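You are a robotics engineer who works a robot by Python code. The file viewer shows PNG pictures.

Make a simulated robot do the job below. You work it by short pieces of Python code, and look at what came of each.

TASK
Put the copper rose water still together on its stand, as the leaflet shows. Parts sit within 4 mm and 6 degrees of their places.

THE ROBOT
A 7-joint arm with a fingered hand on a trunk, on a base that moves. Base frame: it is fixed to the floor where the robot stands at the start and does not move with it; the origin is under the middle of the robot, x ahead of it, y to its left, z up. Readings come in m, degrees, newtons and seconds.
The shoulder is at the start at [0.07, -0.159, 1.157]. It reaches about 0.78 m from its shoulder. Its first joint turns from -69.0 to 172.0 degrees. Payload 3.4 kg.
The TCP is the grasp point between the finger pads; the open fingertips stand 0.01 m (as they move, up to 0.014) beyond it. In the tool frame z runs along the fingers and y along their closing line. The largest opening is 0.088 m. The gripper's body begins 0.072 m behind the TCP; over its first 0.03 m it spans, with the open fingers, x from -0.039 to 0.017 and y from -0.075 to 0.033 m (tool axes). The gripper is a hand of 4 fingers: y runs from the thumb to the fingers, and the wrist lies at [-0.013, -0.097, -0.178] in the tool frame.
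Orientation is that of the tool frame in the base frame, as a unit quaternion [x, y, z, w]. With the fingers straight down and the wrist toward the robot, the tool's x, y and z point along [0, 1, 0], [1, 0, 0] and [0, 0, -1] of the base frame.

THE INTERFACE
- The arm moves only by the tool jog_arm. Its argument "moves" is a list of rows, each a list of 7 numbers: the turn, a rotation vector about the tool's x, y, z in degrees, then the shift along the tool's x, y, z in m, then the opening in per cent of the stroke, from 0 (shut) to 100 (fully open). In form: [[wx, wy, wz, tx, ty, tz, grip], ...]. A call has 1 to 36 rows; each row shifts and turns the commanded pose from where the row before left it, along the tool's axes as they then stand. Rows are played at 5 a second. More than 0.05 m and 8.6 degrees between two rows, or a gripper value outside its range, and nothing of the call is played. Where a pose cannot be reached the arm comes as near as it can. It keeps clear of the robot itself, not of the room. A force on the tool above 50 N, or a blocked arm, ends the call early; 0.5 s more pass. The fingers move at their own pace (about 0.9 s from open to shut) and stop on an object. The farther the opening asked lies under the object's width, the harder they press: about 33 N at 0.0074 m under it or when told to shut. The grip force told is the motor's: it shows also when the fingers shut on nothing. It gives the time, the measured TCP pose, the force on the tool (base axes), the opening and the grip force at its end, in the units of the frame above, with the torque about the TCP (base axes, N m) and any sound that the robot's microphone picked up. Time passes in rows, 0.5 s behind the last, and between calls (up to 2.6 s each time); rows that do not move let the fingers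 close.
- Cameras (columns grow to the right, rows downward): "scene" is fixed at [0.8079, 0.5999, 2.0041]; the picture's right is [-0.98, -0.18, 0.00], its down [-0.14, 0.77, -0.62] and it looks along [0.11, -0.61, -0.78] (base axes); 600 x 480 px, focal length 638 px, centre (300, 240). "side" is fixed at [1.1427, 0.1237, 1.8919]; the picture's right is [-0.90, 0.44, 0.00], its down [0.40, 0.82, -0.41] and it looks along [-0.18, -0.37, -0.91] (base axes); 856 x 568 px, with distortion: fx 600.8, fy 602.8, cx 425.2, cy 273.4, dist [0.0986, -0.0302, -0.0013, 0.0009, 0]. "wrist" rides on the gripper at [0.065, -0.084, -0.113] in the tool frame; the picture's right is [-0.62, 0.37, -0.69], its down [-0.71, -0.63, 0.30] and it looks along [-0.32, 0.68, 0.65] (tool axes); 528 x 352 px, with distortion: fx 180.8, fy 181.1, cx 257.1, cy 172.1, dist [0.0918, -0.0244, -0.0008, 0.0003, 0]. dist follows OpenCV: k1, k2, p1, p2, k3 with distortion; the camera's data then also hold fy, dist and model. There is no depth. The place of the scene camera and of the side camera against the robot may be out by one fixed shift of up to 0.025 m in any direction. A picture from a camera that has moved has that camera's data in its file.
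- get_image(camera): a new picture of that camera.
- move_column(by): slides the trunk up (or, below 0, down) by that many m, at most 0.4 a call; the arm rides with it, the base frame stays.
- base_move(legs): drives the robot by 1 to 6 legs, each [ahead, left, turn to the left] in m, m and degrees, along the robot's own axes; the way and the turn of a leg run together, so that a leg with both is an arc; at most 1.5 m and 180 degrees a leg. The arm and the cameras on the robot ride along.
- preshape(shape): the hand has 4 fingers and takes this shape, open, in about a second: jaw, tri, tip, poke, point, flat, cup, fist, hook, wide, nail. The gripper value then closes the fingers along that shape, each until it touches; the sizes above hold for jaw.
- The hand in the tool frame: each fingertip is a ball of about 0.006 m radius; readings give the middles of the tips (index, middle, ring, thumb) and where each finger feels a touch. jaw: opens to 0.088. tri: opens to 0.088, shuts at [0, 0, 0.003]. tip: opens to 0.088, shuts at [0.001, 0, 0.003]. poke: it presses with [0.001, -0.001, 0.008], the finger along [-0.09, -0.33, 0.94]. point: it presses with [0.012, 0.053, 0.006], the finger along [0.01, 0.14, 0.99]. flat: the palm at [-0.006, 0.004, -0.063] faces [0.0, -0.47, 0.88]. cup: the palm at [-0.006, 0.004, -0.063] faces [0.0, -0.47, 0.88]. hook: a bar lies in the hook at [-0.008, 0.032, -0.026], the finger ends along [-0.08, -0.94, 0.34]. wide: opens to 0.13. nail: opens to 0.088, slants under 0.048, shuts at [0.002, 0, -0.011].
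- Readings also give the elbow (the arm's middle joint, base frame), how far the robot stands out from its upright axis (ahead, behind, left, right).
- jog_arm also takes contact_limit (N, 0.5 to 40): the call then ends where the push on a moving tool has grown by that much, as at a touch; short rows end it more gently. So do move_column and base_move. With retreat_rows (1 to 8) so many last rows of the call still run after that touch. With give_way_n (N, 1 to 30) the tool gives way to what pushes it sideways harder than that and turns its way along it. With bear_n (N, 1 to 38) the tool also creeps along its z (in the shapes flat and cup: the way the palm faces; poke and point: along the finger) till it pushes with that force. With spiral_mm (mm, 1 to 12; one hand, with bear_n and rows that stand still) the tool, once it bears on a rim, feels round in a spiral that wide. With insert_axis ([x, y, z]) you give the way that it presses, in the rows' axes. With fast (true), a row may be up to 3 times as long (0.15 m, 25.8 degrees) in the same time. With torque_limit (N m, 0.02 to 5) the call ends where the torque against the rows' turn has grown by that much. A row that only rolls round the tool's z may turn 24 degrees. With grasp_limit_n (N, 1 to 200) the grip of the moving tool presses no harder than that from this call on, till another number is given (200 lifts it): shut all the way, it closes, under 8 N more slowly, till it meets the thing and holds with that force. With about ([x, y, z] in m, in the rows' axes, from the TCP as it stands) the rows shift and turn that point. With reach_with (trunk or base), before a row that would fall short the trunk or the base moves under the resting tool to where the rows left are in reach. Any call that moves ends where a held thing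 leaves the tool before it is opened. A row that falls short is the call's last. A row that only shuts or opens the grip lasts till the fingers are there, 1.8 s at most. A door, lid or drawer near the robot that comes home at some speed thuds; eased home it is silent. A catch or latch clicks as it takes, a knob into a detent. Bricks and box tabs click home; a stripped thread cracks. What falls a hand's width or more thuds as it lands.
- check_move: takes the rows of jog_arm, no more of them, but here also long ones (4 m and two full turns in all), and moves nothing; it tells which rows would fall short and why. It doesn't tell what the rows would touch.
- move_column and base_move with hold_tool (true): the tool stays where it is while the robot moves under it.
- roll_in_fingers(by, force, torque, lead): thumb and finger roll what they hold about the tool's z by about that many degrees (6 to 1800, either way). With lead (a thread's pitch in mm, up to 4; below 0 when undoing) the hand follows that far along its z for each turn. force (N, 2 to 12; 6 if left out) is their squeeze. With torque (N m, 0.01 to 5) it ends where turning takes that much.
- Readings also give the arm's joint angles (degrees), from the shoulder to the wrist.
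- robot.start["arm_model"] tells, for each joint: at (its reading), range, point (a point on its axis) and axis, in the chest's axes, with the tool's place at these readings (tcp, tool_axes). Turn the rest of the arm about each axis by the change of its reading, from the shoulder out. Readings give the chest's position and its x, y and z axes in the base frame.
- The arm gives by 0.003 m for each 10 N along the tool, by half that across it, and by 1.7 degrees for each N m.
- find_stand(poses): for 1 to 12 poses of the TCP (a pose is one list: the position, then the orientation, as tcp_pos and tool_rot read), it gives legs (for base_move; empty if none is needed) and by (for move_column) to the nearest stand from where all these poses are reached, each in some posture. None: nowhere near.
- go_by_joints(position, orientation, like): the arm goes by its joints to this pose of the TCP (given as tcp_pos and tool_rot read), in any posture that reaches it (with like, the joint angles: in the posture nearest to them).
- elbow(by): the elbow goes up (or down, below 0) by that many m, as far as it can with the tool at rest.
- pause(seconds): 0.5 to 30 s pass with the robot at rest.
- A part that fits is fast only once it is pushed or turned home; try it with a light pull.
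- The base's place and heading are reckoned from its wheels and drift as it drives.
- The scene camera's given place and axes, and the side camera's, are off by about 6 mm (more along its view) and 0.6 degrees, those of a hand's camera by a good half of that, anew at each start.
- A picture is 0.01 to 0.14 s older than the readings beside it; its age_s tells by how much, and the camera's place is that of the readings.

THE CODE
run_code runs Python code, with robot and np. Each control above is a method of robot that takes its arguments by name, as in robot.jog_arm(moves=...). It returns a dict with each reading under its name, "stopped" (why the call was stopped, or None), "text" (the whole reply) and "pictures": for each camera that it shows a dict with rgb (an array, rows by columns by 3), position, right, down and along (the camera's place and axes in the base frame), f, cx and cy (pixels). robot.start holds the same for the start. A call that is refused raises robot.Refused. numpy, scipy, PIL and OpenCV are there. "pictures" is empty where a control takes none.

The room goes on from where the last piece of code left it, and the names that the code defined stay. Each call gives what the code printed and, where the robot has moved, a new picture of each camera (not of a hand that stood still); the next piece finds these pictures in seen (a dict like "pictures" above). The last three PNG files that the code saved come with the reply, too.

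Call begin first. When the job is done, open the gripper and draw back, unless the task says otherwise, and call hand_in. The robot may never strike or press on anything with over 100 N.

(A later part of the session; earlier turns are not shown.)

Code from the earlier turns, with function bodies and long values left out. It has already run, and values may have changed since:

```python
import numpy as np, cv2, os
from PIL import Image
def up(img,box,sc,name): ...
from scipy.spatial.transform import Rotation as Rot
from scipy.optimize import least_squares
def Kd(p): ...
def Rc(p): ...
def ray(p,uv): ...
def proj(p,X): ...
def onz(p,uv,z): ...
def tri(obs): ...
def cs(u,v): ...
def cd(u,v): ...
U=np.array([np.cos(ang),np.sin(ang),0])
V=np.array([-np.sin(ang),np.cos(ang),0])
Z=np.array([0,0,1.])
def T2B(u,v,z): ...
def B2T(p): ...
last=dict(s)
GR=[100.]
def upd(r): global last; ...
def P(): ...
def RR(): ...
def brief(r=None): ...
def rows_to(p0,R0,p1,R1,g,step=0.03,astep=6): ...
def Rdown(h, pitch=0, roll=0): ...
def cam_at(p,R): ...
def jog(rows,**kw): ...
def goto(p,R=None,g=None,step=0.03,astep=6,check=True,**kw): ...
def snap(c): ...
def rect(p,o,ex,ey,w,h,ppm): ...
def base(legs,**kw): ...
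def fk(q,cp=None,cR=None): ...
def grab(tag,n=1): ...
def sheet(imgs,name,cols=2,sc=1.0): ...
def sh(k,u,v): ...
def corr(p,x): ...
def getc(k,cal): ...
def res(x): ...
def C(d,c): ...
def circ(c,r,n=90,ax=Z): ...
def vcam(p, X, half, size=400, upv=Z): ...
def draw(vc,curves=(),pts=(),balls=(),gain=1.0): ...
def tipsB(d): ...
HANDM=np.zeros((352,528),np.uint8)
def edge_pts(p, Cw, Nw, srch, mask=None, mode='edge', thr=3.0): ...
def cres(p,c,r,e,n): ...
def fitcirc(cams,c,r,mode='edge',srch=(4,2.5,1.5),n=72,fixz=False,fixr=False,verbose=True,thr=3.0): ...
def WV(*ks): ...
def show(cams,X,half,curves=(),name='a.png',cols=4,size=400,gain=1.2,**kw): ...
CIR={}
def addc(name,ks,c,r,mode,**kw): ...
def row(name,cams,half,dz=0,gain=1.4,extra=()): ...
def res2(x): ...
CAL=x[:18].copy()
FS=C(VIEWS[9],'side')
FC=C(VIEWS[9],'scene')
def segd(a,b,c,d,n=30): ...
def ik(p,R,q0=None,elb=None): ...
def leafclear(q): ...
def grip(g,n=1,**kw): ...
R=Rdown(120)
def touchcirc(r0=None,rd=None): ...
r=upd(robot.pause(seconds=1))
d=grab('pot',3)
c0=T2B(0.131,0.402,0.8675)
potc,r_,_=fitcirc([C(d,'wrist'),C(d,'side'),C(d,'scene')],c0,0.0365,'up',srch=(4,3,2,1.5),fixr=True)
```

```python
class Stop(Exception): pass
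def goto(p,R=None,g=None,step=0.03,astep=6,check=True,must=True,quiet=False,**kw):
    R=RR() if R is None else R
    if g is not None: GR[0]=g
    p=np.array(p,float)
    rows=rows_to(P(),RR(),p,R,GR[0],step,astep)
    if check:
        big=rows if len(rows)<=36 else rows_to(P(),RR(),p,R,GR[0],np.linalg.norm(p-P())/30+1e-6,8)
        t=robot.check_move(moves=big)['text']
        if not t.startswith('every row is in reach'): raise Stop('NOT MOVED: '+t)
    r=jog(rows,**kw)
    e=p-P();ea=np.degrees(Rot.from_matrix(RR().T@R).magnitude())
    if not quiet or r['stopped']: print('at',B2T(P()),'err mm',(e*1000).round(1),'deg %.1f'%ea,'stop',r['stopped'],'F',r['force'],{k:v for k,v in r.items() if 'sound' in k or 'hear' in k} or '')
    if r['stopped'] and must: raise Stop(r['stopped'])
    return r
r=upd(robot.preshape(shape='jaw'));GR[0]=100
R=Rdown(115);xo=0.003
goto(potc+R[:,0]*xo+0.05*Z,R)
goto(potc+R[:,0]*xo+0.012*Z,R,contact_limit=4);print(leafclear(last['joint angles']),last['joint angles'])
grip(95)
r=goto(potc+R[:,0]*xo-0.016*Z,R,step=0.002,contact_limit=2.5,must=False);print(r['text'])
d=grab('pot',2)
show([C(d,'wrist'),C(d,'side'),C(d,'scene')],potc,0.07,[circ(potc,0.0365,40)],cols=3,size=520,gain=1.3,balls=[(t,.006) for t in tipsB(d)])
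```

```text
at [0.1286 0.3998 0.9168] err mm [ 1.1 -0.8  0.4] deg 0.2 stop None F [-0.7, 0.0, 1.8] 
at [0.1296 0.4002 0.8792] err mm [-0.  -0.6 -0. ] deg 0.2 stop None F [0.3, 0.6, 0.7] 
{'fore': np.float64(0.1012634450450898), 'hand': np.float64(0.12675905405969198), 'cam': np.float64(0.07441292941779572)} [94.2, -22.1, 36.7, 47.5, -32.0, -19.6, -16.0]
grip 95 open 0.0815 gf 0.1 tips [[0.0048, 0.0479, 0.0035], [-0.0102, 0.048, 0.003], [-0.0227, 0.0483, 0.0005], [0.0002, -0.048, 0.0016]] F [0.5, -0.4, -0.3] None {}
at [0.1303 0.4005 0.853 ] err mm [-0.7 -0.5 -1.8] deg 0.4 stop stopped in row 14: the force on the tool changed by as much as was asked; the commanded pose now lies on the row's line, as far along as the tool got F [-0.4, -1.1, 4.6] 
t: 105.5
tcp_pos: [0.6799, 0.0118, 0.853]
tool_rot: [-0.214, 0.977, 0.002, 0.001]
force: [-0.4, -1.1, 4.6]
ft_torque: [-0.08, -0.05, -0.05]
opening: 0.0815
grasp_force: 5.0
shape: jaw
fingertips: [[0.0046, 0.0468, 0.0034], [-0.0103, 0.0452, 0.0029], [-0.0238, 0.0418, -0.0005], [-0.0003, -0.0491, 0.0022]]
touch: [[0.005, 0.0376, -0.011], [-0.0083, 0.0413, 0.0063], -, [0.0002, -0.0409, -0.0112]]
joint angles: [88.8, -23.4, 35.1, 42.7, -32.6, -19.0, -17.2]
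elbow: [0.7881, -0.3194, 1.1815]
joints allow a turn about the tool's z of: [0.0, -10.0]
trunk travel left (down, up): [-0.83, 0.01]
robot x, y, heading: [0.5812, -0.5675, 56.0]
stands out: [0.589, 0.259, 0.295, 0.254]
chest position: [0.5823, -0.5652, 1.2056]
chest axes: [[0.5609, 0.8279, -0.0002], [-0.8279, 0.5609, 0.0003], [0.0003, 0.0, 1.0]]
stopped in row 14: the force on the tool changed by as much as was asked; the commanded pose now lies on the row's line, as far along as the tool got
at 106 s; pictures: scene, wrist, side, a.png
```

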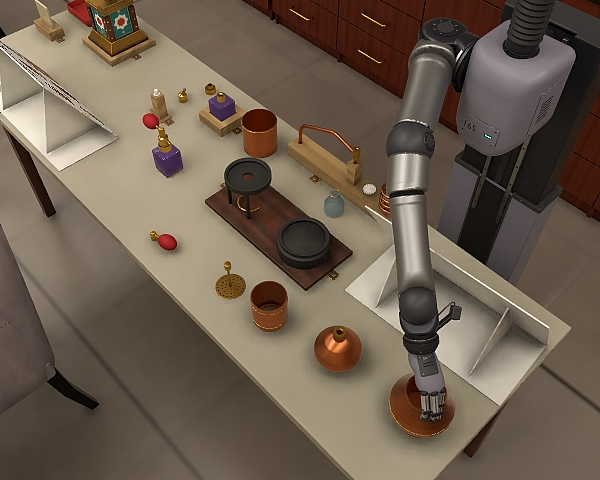

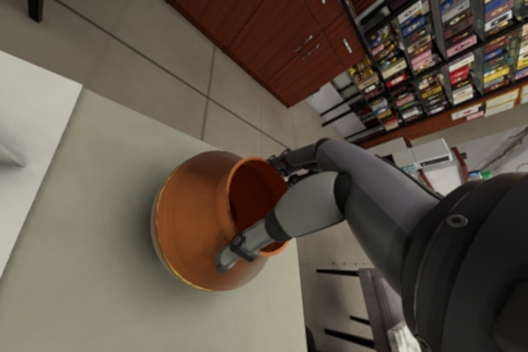

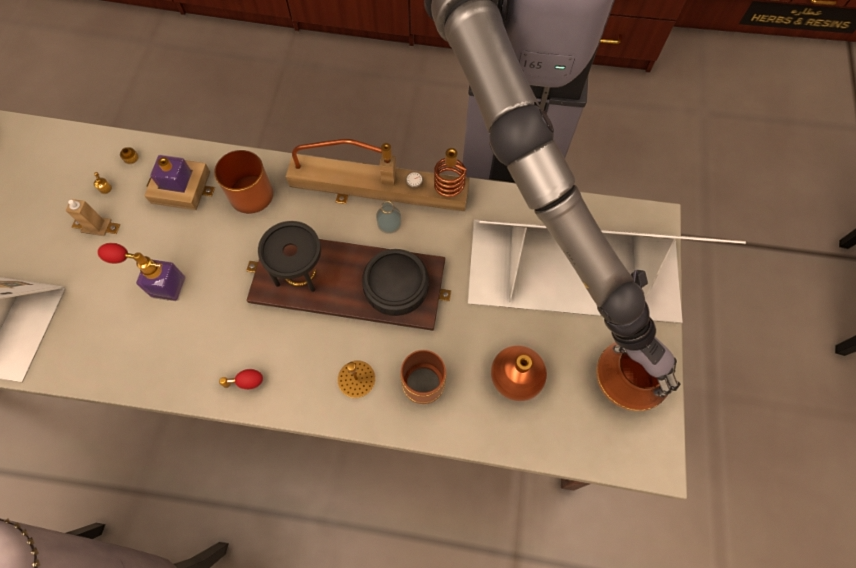

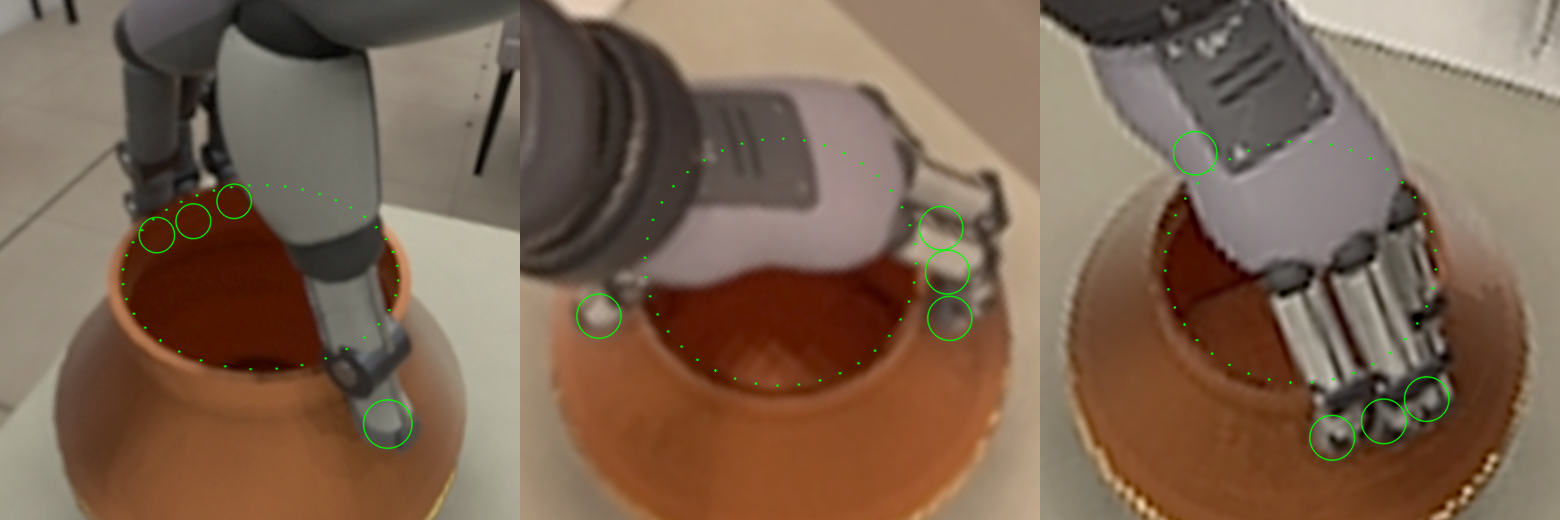

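```python
def touches(rd=None):
    rd=rd or last
    t=rd.get('touch')
    if t is None: return []
    if isinstance(t,str): return [None if x.strip()=='-' else eval(x) for x in __import__('re').findall(r'\[[^\[\]]+\]|-(?=[,\]])',t)]
    return t
def st():
    r=last;print('t',r['t'],B2T(P()),'F',r.get('mean force',r['force']),'M',r['ft_torque'],'open',r['opening'],'gf',r['grasp_force'],'\n  tips',r['fingertips'],'\n  touch',r.get('touch'),r['stopped'] or '')
print(type(last['touch']),touches())
goto(P()+0.0018*Z-0.001*R[:,1],R,check=False)
grip(86,2,grasp_limit_n=200);grip(74,2);upd(robot.pause(seconds=1));st()
```

```text
<class 'list'> [[0.0052, 0.0373, -0.0112], [-0.0073, 0.0414, 0.007], None, [0.0004, -0.0401, -0.0114]]
at [0.1294 0.4006 0.8529] err mm [ 1.1 -1.4  2.1] deg 0.4 stop None F [-0.9, 0.3, 0.2] 
grip 86 open 0.0767 gf 7.8 tips [[0.0055, 0.0443, 0.0039], [-0.0091, 0.0427, 0.0032], [-0.0229, 0.0389, 0.0006], [0.0002, -0.0452, 0.0025]] F [1.0, -0.4, 0.4] None {'touch': [[0.006, 0.0377, -0.0097], [-0.0087, 0.0403, 0.0048], [-0.0222, 0.0353, 0.0005], [0.0003, -0.0398, -0.0051]]}
grip 74 open 0.0756 gf 24.8 tips [[0.005, 0.0419, 0.004], [-0.0091, 0.0427, 0.0032], [-0.0229, 0.0389, 0.0006], [0.0003, -0.0442, 0.0024]] F [1.3, -1.0, 2.0] None {'touch': [[0.0056, 0.0381, -0.0102], [-0.008, 0.0401, 0.005], [-0.0222, 0.0342, -0.0002], [0.0009, -0.0407, -0.0048]]}
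t 110.0 [0.1306 0.3994 0.8546] F [0.27, -1.55, 2.33] M [0.16, 0.02, -0.04] open 0.0759 gf 32.6 
  tips [[0.005, 0.0419, 0.004], [-0.0091, 0.0427, 0.0032], [-0.0229, 0.0389, 0.0006], [0.0003, -0.0442, 0.0024]] 
  touch [[0.0052, 0.0378, -0.0089], [-0.008, 0.0409, 0.0062], [-0.0227, 0.0346, -0.0005], [0.0003, -0.0399, -0.0052]]
at 110 s; pictures: scene, wrist, side
```

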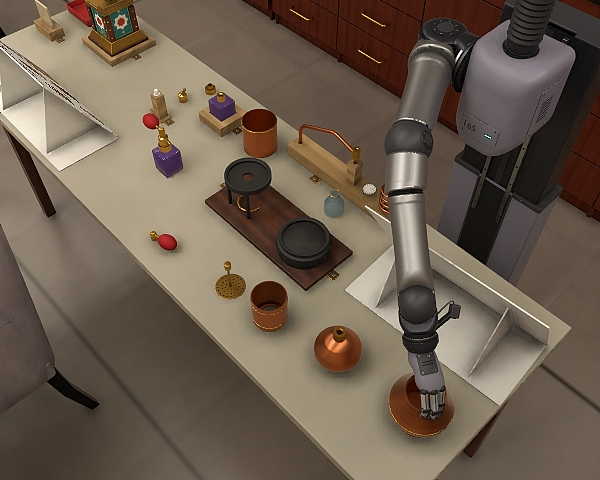

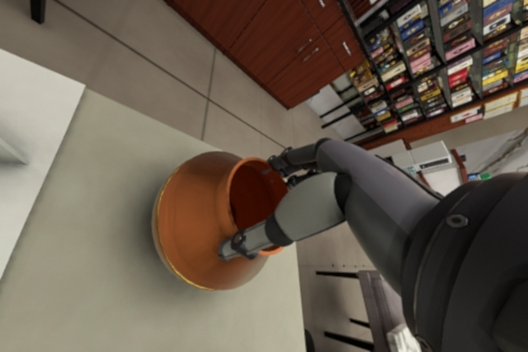

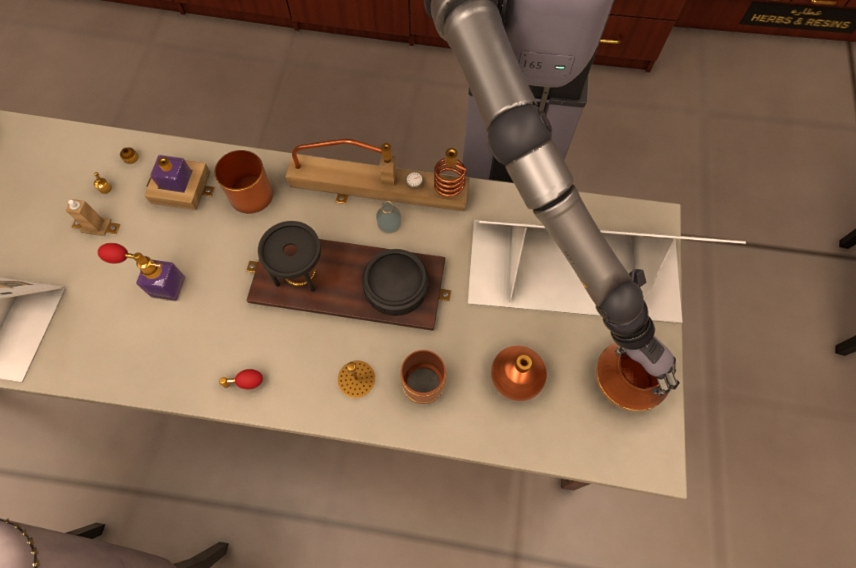

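```python
d0=grab('potgrip',2)
def dz(mm,n=None,**kw):
    n=n or max(1,int(np.ceil(abs(mm)/2)))
    v=RR().T@(Z*mm/1000/n)
    return jog([[0,0,0,*map(float,v),GR[0]]]*n,**kw)
dz(6);st()
for i in range(3):
    upd(robot.pause(seconds=1.5));st()
```

```text
t 111.4 [0.1313 0.4009 0.8571] F [0.5, -0.9, -4.0] M [0.03, 0.0, 0.04] open 0.0756 gf 33.1 
  tips [[0.005, 0.0419, 0.004], [-0.0091, 0.0427, 0.0032], [-0.0229, 0.0389, 0.0006], [0.0004, -0.0422, 0.003]] 
  touch [[0.0042, 0.0392, 0.0036], [-0.0081, 0.0394, 0.0044], [-0.0219, 0.0361, 0.0004], [-0.0001, -0.0395, -0.0048]] 
t 112.9 [0.1316 0.4011 0.8572] F [-0.18, -0.03, -4.16] M [0.01, 0.03, 0.01] open 0.0756 gf 33.2 
  tips [[0.005, 0.0419, 0.004], [-0.0091, 0.0427, 0.0032], [-0.0229, 0.0389, 0.0006], [0.0004, -0.0422, 0.003]] 
  touch [[0.0055, 0.0393, 0.0028], [-0.0082, 0.0401, 0.0038], [-0.0222, 0.0354, 0.0004], [-0.0009, -0.0389, -0.0052]] 
t 114.4 [0.1316 0.4011 0.8572] F [-0.23, 0.04, -4.11] M [-0.07, 0.01, -0.02] open 0.0756 gf 33.5 
  tips [[0.005, 0.0419, 0.004], [-0.009, 0.0424, 0.0047], [-0.0227, 0.0391, 0.0009], [0.0004, -0.0422, 0.003]] 
  touch [[0.0045, 0.0387, 0.0031], [-0.0083, 0.0401, 0.0041], [-0.0217, 0.0364, 0.0009], [0.0001, -0.0393, -0.0049]] 
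t 115.9 [0.1316 0.4011 0.8572] F [0.07, -0.12, -4.25] M [0.02, 0.02, 0.02] open 0.0756 gf 33.1 
  tips [[0.005, 0.0419, 0.004], [-0.009, 0.0424, 0.0047], [-0.0227, 0.0391, 0.0009], [0.0004, -0.0422, 0.003]] 
  touch [[0.005, 0.0385, 0.0029], [-0.0079, 0.0402, 0.0053], [-0.022, 0.036, 0.001], [-0.0001, -0.04, -0.0052]]
at 116 s; pictures: scene, wrist, side
```

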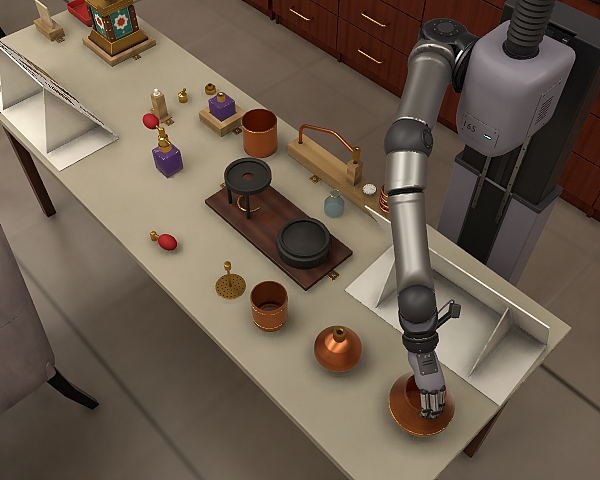

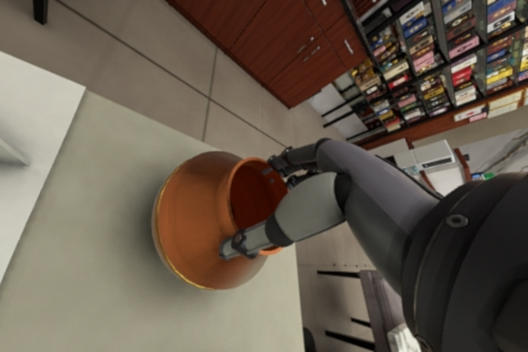

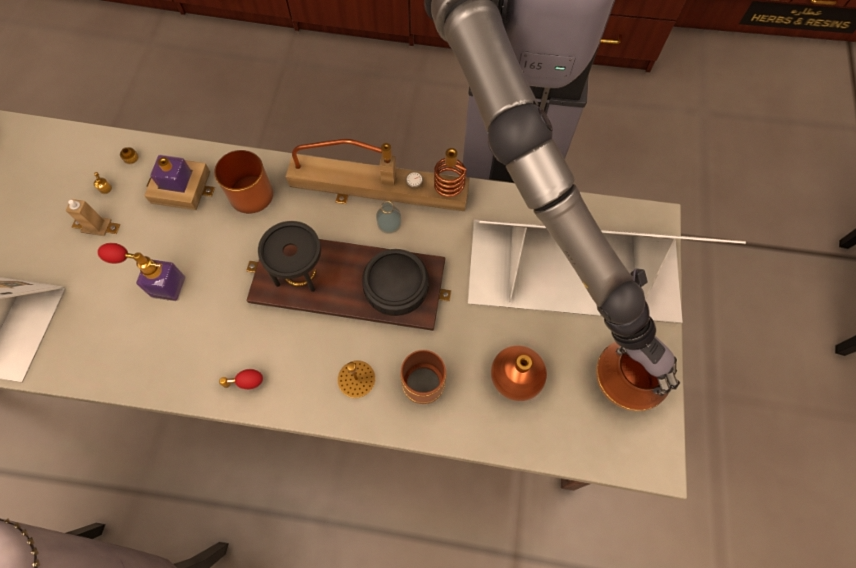

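```python
dz(4);upd(robot.pause(seconds=1));st();w1=snap('wrist')
upd(robot.pause(seconds=6));st();w2=snap('wrist')
def inhand(w,R_,p_,c_tool,r=0.0365,**kw):
    p=corr(w,CAL[:6]);c,rr,_=fitcirc([p],p_+R_@c_tool,r,'up',srch=(3,2,1.5),fixr=True,verbose=False,**kw);return R_.T@(c-p_)
def crop(w,box,sc=4): 
    x0,y0,x1,y1=box;return cv2.resize(w['rgb'][y0:y1,x0:x1],None,fx=sc,fy=sc,interpolation=cv2.INTER_CUBIC)
bx=(140,135,310,300)
sheet([crop(d0['wrist'],bx,3),crop(w1,bx,3),crop(w2,bx,3)],'a.png',3)
def flow(a,b,box):
    x0,y0,x1,y1=box;A=a['rgb'][y0:y1,x0:x1].astype(np.float32).mean(2);B=b['rgb'][y0:y1,x0:x1].astype(np.float32).mean(2)
    M=np.eye(2,3,dtype=np.float32);cv2.findTransformECC(A,B,M,cv2.MOTION_TRANSLATION,(3,100,1e-5),None,3);return M[:,2]
print(flow(d0['wrist'],w1,(205,150,255,222)),flow(w1,w2,(205,150,255,222)))
```

```text
t 117.7 [0.1309 0.3986 0.8607] F [-0.09, 0.35, -3.88] M [-0.04, 0.01, 0.0] open 0.0755 gf 33.2 
  tips [[0.005, 0.0419, 0.004], [-0.009, 0.0424, 0.0047], [-0.0241, 0.0386, 0.0009], [0.0004, -0.0422, 0.003]] 
  touch [[0.0045, 0.0386, 0.0023], [-0.008, 0.0397, 0.0043], [-0.0232, 0.0366, 0.0006], [-0.0002, -0.0386, -0.0049]] 
t 123.7 [0.1308 0.3986 0.8607] F [0.07, 0.0, -4.12] M [0.01, 0.01, -0.04] open 0.0755 gf 33.3 
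  tips [[0.005, 0.0419, 0.004], [-0.009, 0.0424, 0.0047], [-0.0241, 0.0386, 0.0009], [0.0004, -0.0422, 0.003]] 
  touch [[0.004, 0.0386, 0.0032], [-0.0079, 0.0401, 0.0047], [-0.0234, 0.0359, 0.0004], [-0.0008, -0.0392, -0.0042]] 
[0.377  0.2846] [-0.1147  0.0749]
at 124 s; pictures: scene, wrist, side, a.png
```

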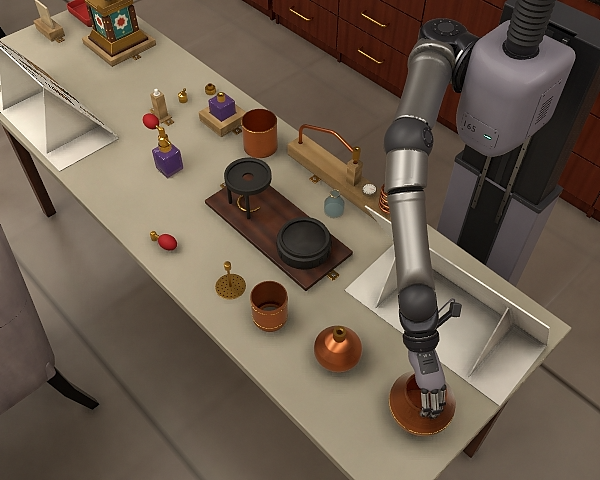

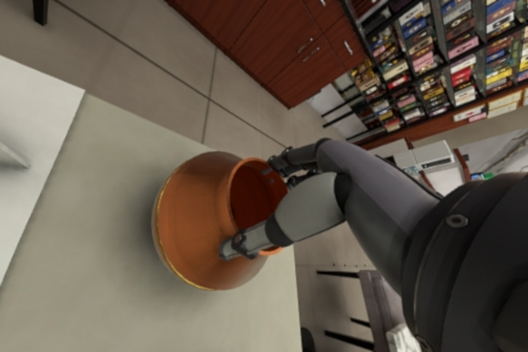

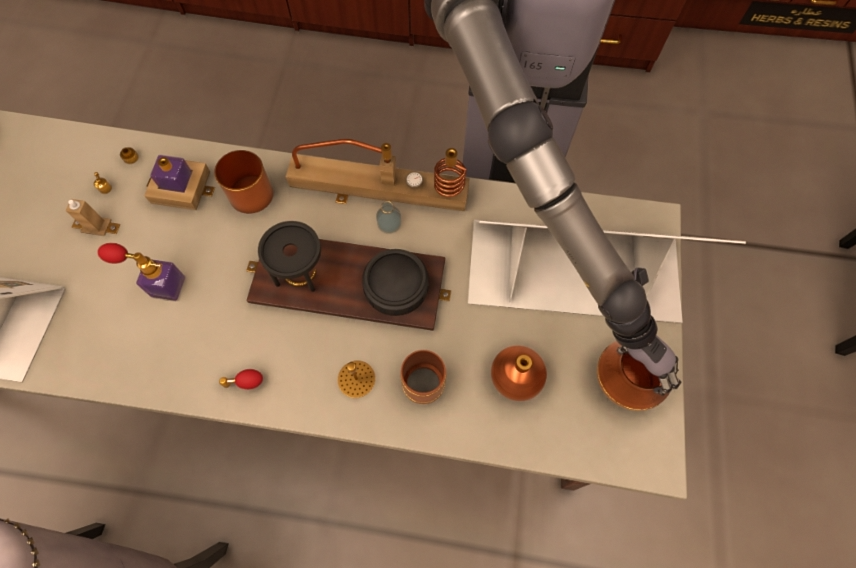

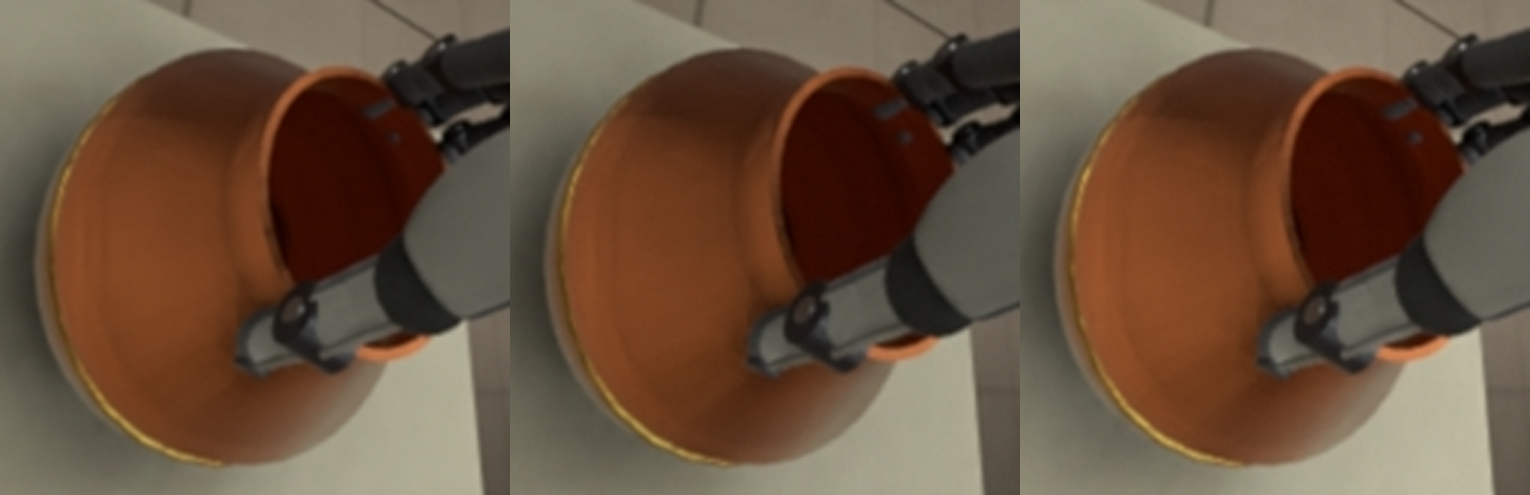

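```python
def rows_smooth(p0,R0,p1,R1,g,vmax=0.012,amax=3.0):
    rv=Rot.from_matrix(R0.T@R1).as_rotvec();d=p1-p0
    n=int(min(36,max(3,np.ceil(1.5*np.linalg.norm(d)/vmax),np.ceil(1.5*np.degrees(np.linalg.norm(rv))/amax))))
    t=np.linspace(0,1,n+1);sv=3*t**2-2*t**3;rows=[];R=R0.copy()
    for ds in np.diff(sv):
        rows.append([*map(float,np.degrees(rv*ds)),*map(float,R.T@d*ds),float(g)]);R=R@Rot.from_rotvec(rv*ds).as_matrix()
    return rows
def carry(p,R=None,vmax=0.014,amax=3.0,**kw):
    R=RR() if R is None else R;p=np.array(p,float)
    rows=rows_smooth(P(),RR(),p,R,GR[0],vmax,amax)
    t=robot.check_move(moves=rows)['text']
    if not t.startswith('every row is in reach'): raise Stop('NOT MOVED: '+t)
    r=jog(rows,**kw);e=p-P();ea=np.degrees(Rot.from_matrix(RR().T@R).magnitude())
    print('at',B2T(P()),'err mm',(e*1000).round(1),'deg %.1f'%ea,'F',r['force'],'open',r['opening'],'gf',r['grasp_force'],'J',r['joint angles'],r['stopped'] or '')
    if r['stopped']: raise Stop(r['stopped'])
    return r
carry(T2B(0.15,0.40,0.90),R,vmax=0.008);print(flow(w1,snap('wrist'),(205,150,255,222)))
carry(T2B(0.18,0.39,0.99),Rdown(112),vmax=0.01);print(flow(w1,snap('wrist'),(205,150,255,222)))
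carry(T2B(0.47,0.38,0.99),Rdown(95));print(flow(w1,snap('wrist'),(205,150,255,222)))
burn=CIR['burn']['c']
carry(np.r_[burn[:2],0.95],Rdown(70));st()
d=grab('potover',3)
```

```text
at [0.1495 0.4026 0.9024] err mm [-1.1 -2.4 -2.4] deg 0.1 F [-0.2, 0.2, -5.0] open 0.0769 gf 32.9 J [101.2, -18.0, 37.1, 57.3, -31.0, -17.4, -15.4] 
[-0.1268  1.0133]
at [0.1801 0.3884 0.989 ] err mm [0.8 1.4 1. ] deg 0.4 F [-0.5, 0.2, -3.9] open 0.0772 gf 33.0 J [120.7, -11.9, 38.2, 76.6, -27.4, -15.6, -8.9] 
[-0.5656  0.7905]
at [0.4708 0.3811 0.9895] err mm [-1.3 -0.5  0.5] deg 0.4 F [0.0, -0.2, -4.9] open 0.0769 gf 32.8 J [137.9, 26.0, 16.3, 111.3, -34.3, -3.8, -17.6] 
[-0.5971  1.5966]
at [0.5934 0.2823 0.9526] err mm [ 1.9  0.8 -2.6] deg 0.4 F [-0.2, 0.1, -5.0] open 0.0768 gf 32.9 J [148.9, 25.4, -13.4, 134.2, -29.5, 22.0, -12.7] 
t 141.2 [0.5934 0.2823 0.9526] F [-0.2, 0.1, -5.0] M [0.02, 0.04, 0.0] open 0.0768 gf 32.9 
  tips [[0.0049, 0.0411, 0.004], [-0.0099, 0.0427, 0.005], [-0.0228, 0.0392, 0.0014], [-0.0001, -0.0434, 0.003]] 
  touch [[0.0051, 0.0385, 0.0002], [-0.0085, 0.0386, 0.0044], [-0.0223, 0.0352, 0.0007], [-0.0006, -0.0398, -0.0034]]
at 142 s; pictures: scene, wrist, side
```

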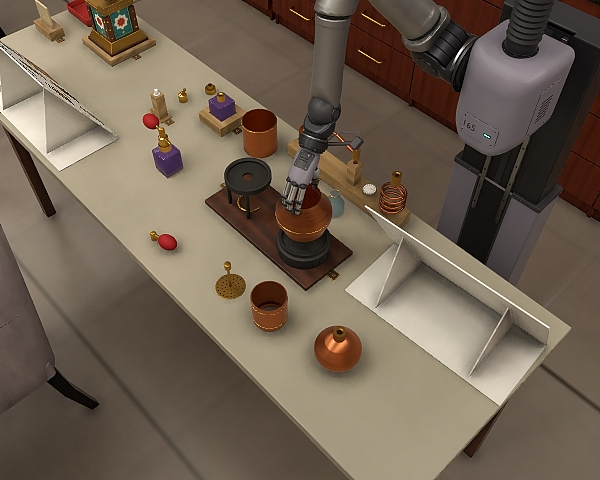

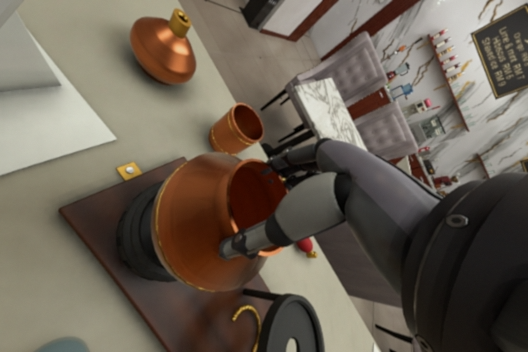

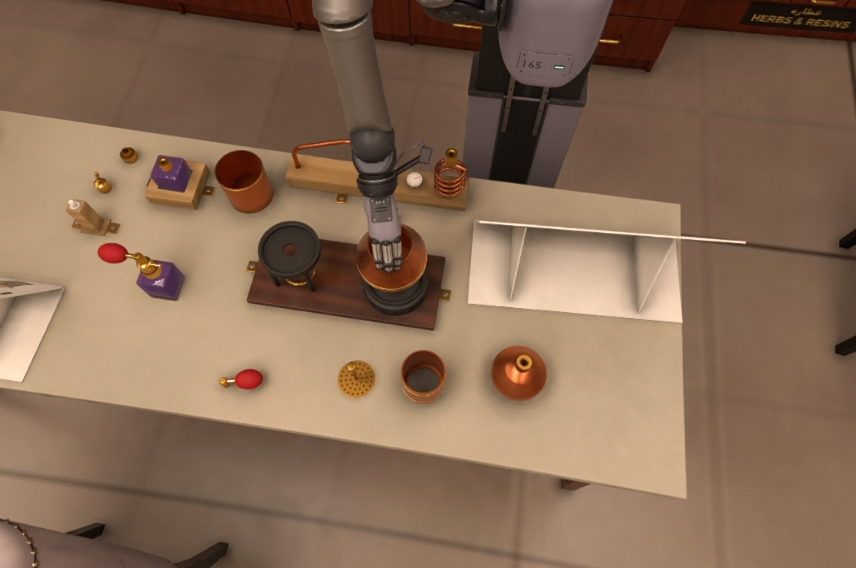

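```python
p0=CIR['pot']['c']
cb,rb,_=fitcirc([FS,FC]+WV(4,5,6,7),p0-0.052*Z,0.065,'ridge',srch=(3,2,1.5),thr=6);print(cb-p0)
def fitbody(cams,c,ax,rings,srch=(3,2,1.5),n=72,verbose=True,tiltw=3.0,masks=None):
    # rings: (h along axis, r, mode, thr)
    c=np.array(c,float);ax=np.array(ax,float);ax0=ax.copy()
    for s_ in srch:
        E=[]
        for j,p in enumerate(cams):
            for h,r,mode,thr in rings:
                cc=c+h*ax;Cw=circ(cc,r,n,ax)
                m=masks[j] if masks else (HANDM if p['rgb'].shape[0]==352 else None)
                E.append((p,h,r,edge_pts(p,Cw,(Cw-cc)/r,s_,m,mode,thr)))
        def f(x):
            a=np.array([x[3],x[4],1.]);a/=np.linalg.norm(a);o=[]
            for p,h,r,e in E:
                if len(e): o.append(((proj(p,circ(x[:3]+h*a,r,n,a)[e[:,0].astype(int)])-e[:,1:3])*e[:,3:5]).sum(1))
            return np.concatenate(o+[(a-ax0)[:2]*tiltw])
        so=least_squares(f,np.r_[c,ax[:2]/ax[2]],loss='cauchy',f_scale=0.5,x_scale=[.001]*3+[.02]*2);c=so.x[:3];ax=np.array([so.x[3],so.x[4],1.]);ax/=np.linalg.norm(ax)
    if verbose: print('T',B2T(c),'tilt u,v deg',np.degrees([ax@U,ax@V]).round(1),'med %.2f'%np.median(abs(so.fun)),[len(e[3]) for e in E])
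    return c,ax
POT=[(0,0.0365,'up',4),((cb-p0)[2],rb,'ridge',6)]
def cams3(d): return [C(d,'wrist'),C(d,'side'),C(d,'scene')]
c,ax=fitbody(cams3(d),d['p']+d['R']@np.array([-0.003,0,-0.010]),Z,POT)
print('tool',d['R'].T@(c-d['p']),touchcirc(0.04))
show(cams3(d),c-0.06*ax,0.10,[circ(c+h*ax,r,50,ax) for h,r,_,_ in POT]+[circ(burn,0.0545,50),circ(c-0.104*ax,0.05,40,ax)],cols=3,size=520,gain=1.4)
```

```text
T [0.1533 0.3963 0.8203] r 0.0656 med|res| 0.38 [49, 61, 1, 33, 51, 50]
[ 0.0006  0.0015 -0.0472]
T [0.5958 0.2854 0.96  ] tilt u,v deg [-0.5  4.1] med 0.45 [13, 29, 31, 62, 49, 60]
tool [-0.003   0.0027 -0.0074] (array([-0.0042, -0.0007,  0.03  ]), array([-0.0004, -0.0006, -0.0003, -0.0013]))
at 142 s; pictures: a.png
```

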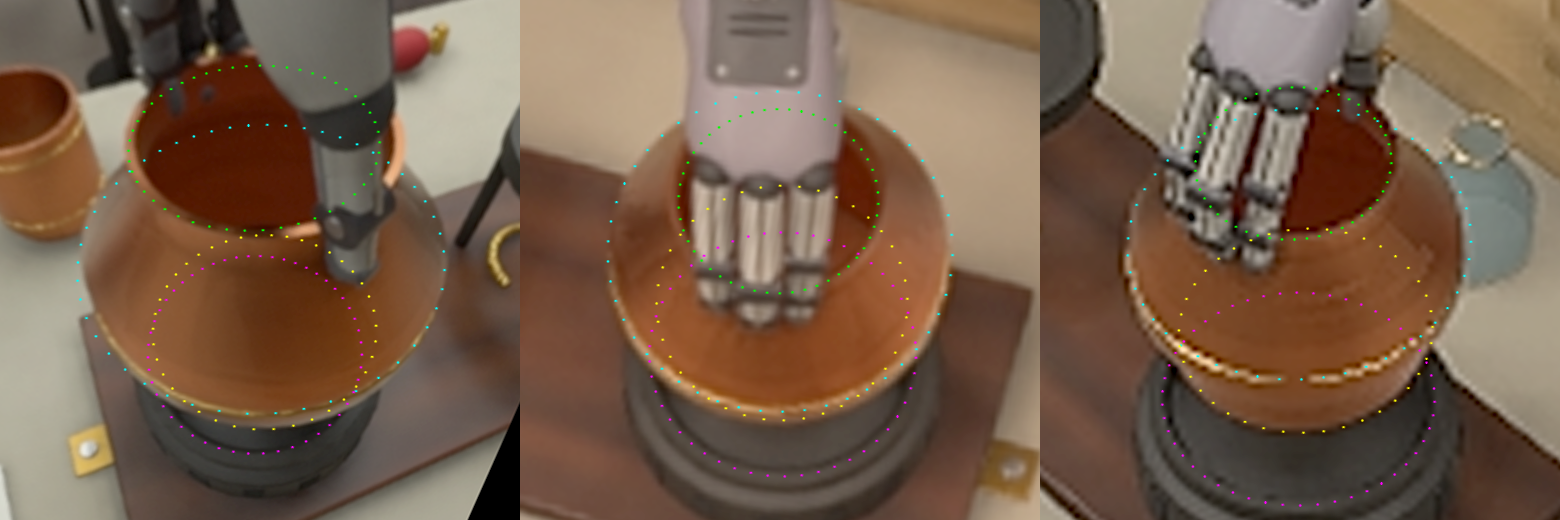

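```python
def fitring(cams,c,h,r,mode,thr,srch=(3,2,1.5),n=72):
    for s_ in srch:
        E=[edge_pts(p,circ(c+h*Z,r,n),(circ(c,r,n)-c)/r,s_,HANDM if p['rgb'].shape[0]==352 else None,mode,thr) for p in cams]
        so=least_squares(lambda x:np.concatenate([cres(p,c+x[0]*Z,x[1],e,n) for p,e in zip(cams,E) if len(e)]),[h,r],loss='cauchy',f_scale=.5,x_scale=.001);h,r=so.x
    print('ring',h,r,np.median(abs(so.fun)));return h,r
hb,rb=fitring([FS,FC]+WV(5,6,7),p0,-0.05,0.064,'ridge',10)
POT=[(0,0.0365,'up',4),(hb,rb,'ridge',8)]
for dd in (d0,d):
    c,ax=fitbody(cams3(dd),dd['p']+dd['R']@np.array([-0.003,0,-0.010]),Z,POT)
    print('tool',dd['R'].T@(c-dd['p']),dd['R'].T@ax)
a=crop(d0['wrist'],bx,5).astype(float).mean(2);b=crop(d['wrist'],bx,5).astype(float).mean(2)
a*=b.mean()/a.mean()
Image.fromarray(np.clip(np.dstack([a,b,b])*1.8,0,255).astype(np.uint8)).save('b.png')
show(cams3(d),c-0.06*ax,0.10,[circ(c+h*ax,r,50,ax) for h,r,_,_ in POT]+[circ(burn,0.0545,50),circ(c-0.104*ax,0.05,40,ax)],cols=3,size=520,gain=1.4)
```

```text
ring -0.048928677082922964 0.06643435611762748 0.3787916292937238
T [0.1331 0.4035 0.865 ] tilt u,v deg [0.3 0.9] med 0.39 [15, 15, 41, 42, 32, 53]
tool [-0.0052  0.0003 -0.0112] [-0.019   0.0106 -0.9998]
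T [0.5961 0.284  0.9606] tilt u,v deg [-1.1  3.9] med 0.41 [16, 17, 30, 60, 52, 58]
tool [-0.0029  0.0012 -0.008 ] [ 0.0034  0.0667 -0.9978]
at 142 s; pictures: b.png, a.png
```

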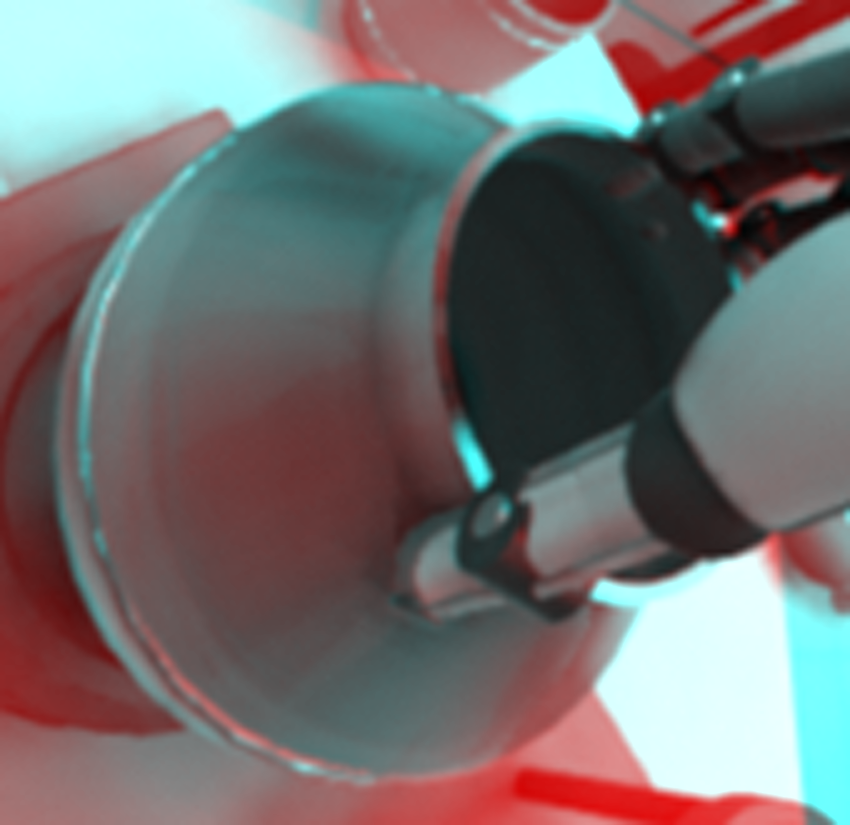

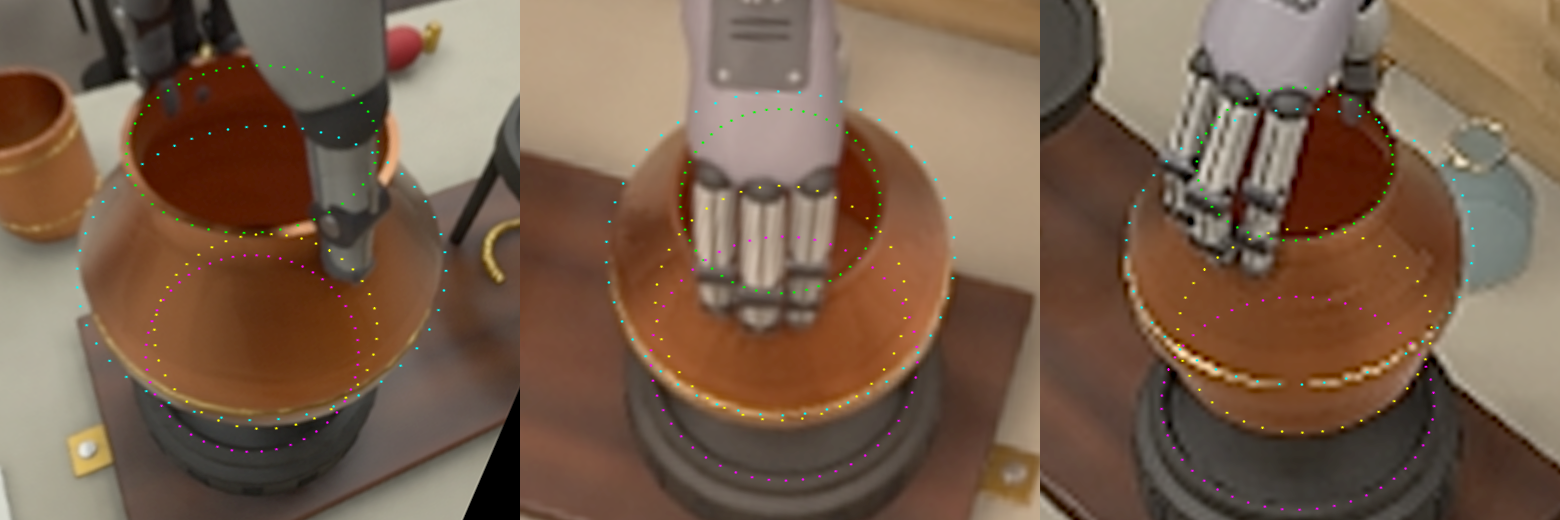

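```python
def settle(p,R,tol=0.0006,n=3,**kw):
    for i in range(n):
        if np.linalg.norm(np.array(p)-P())<tol and Rot.from_matrix(RR().T@R).magnitude()<0.006: break
        goto(p,R,step=0.004,astep=2,check=False,quiet=True,**kw)
    print('settled',B2T(P()),'err',((np.array(p)-P())*1000).round(1),'deg %.1f'%np.degrees(Rot.from_matrix(RR().T@R).magnitude()))
R=Rdown(70);tp=np.r_[burn[:2],0.923]-R@np.array([-0.004,0,0])
carry(tp,R,vmax=0.006);settle(tp,R)
r=dz(-20,20,contact_limit=4);st()
upd(robot.pause(seconds=0.6));st()
```

```text
at [0.59   0.2851 0.9227] err mm [-0.7 -2.   0.3] deg 0.1 F [-0.1, 0.0, -4.6] open 0.0768 gf 32.9 J [140.9, 24.8, -11.5, 132.1, -27.7, 27.8, -13.8] 
settled [0.5901 0.2823 0.9224] err [0.8 0.3 0.6] deg 0.0
t 148.5 [0.5891 0.2834 0.9114] F [1.0, -0.1, -4.5] M [0.0, 0.0, 0.01] open 0.0768 gf 33.1 
  tips [[0.0049, 0.0411, 0.004], [-0.0099, 0.0427, 0.005], [-0.0239, 0.039, 0.0008], [-0.001, -0.0431, 0.0031]] 
  touch [[0.0051, 0.0384, -0.0004], [-0.0082, 0.0385, 0.0053], [-0.0234, 0.0361, 0.0007], [-0.0009, -0.0394, -0.0037]] stopped in row 14: the force on the tool changed by as much as was asked; the commanded pose now lies on the row's line, as far along as the tool got
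t 149.1 [0.5895 0.2834 0.9113] F [0.15, 0.2, -3.71] M [0.01, 0.02, -0.02] open 0.0768 gf 32.9 
  tips [[0.0049, 0.0411, 0.004], [-0.0099, 0.0427, 0.005], [-0.0239, 0.039, 0.0008], [-0.001, -0.0431, 0.0031]] 
  touch [[0.0046, 0.0381, 0.0001], [-0.0075, 0.0398, 0.0046], [-0.023, 0.0359, 0.0008], [-0.0009, -0.0387, -0.0034]]
at 149 s; pictures: scene, wrist, side
```

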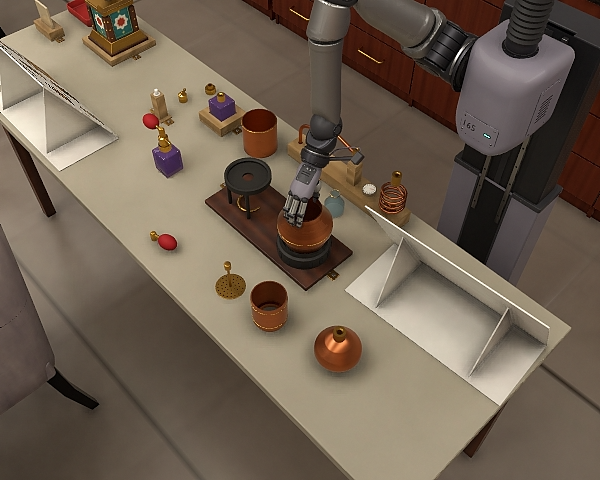

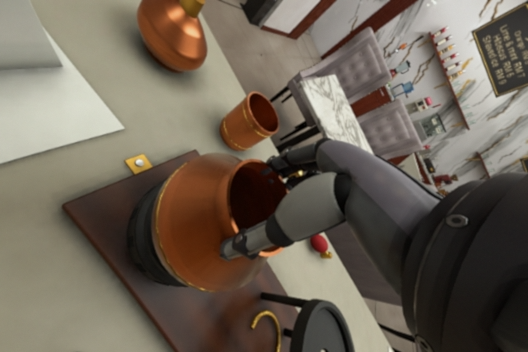

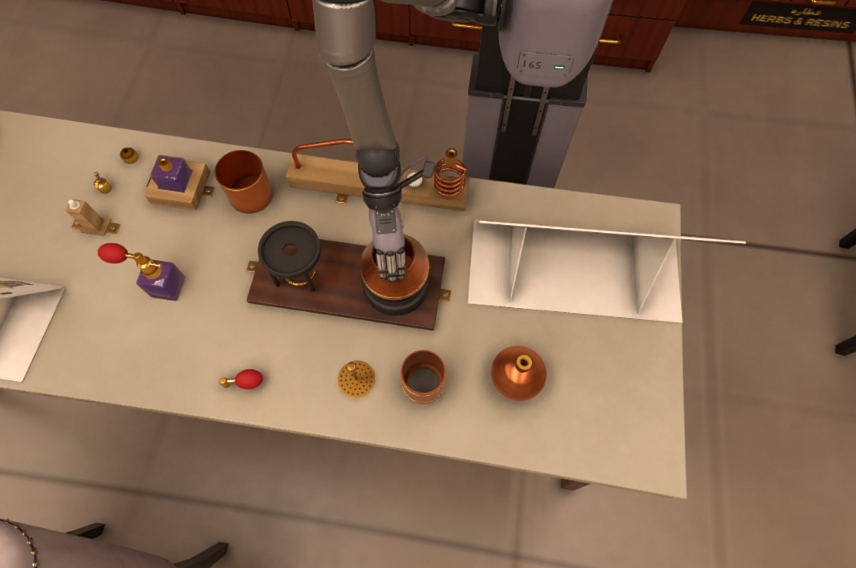

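```python
def FT(r=None):
    r=r or last;f=np.array(r.get('mean force',r['force']));m=np.array(r['ft_torque']);return np.array([f@U,f@V,f[2]]).round(1),np.array([m@U,m@V,m[2]]).round(2)
def stepT(du,dv,dzz,hold=3,**kw):
    v=RR().T@((du*U+dv*V+dzz*Z)/1000)
    r=jog([[0,0,0,*map(float,v),GR[0]]]+[[0,0,0,0,0,0,GR[0]]]*hold,**kw);print(B2T(P()),*FT(),r['stopped'] or '');return r
for i in range(6):
    stepT(0,0,-1)
    if FT()[0][2]>2: break
```

```text
[0.5893 0.2833 0.9111] [ 0.4  1.2 -1.9] [ 0.04  0.01 -0.03] 
[0.5894 0.2825 0.9094] [ 0.4  0.6 -3.6] [ 0.03 -0.02 -0.03] 
[0.5903 0.2827 0.9087] [ 0.3  0.3 -4.3] [ 0.07 -0.05 -0.01] 
[0.5897 0.283  0.9074] [ 0.1  0.7 -4. ] [ 0.   -0.04  0.01] 
[0.5892 0.2821 0.9076] [ 0.2  0.4 -3.5] [ 0.04  0.   -0.02] 
[0.5893 0.282  0.9074] [-0.2 -0.2 -1.8] [0.08 0.04 0.04]
at 155 s; pictures: scene, wrist, side
```

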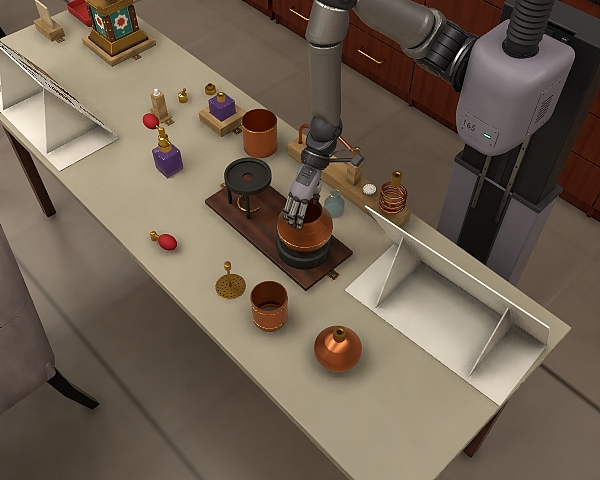

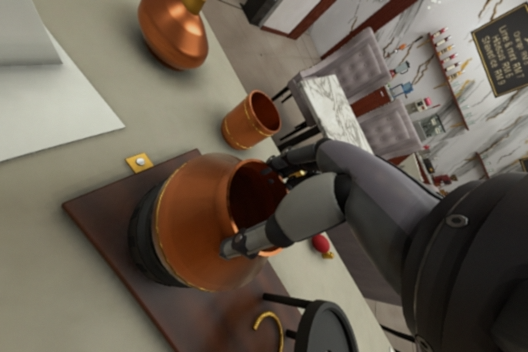

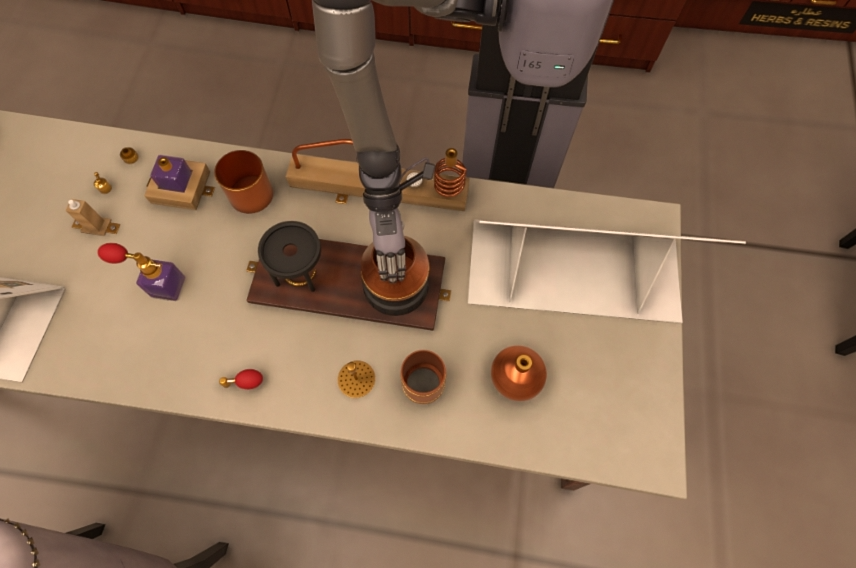

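```python
for i in range(6):
    stepT(0,0,-1)
    if FT()[0][2]>1.5: break
st()
```

```text
[0.5906 0.282  0.9065] [-0.7 -0.9  0.2] [0.17 0.01 0.  ] 
[0.5903 0.2818 0.9061] [ 0.  -1.4  3. ] [ 0.23  0.02 -0.02] 
t 156.7 [0.5903 0.2818 0.9061] F [-0.77, -1.11, 2.97] M [0.2, -0.12, -0.02] open 0.0762 gf 32.8 
  tips [[0.0049, 0.0411, 0.004], [-0.0096, 0.0421, 0.0041], [-0.0234, 0.0392, 0.0005], [0.001, -0.0432, 0.0029]] 
  touch [[0.0054, 0.038, 0.0006], [-0.0077, 0.0393, 0.0054], [-0.0227, 0.0358, 0.0008], [-0.0011, -0.0391, -0.0031]]
at 157 s; pictures: scene, wrist, side
```

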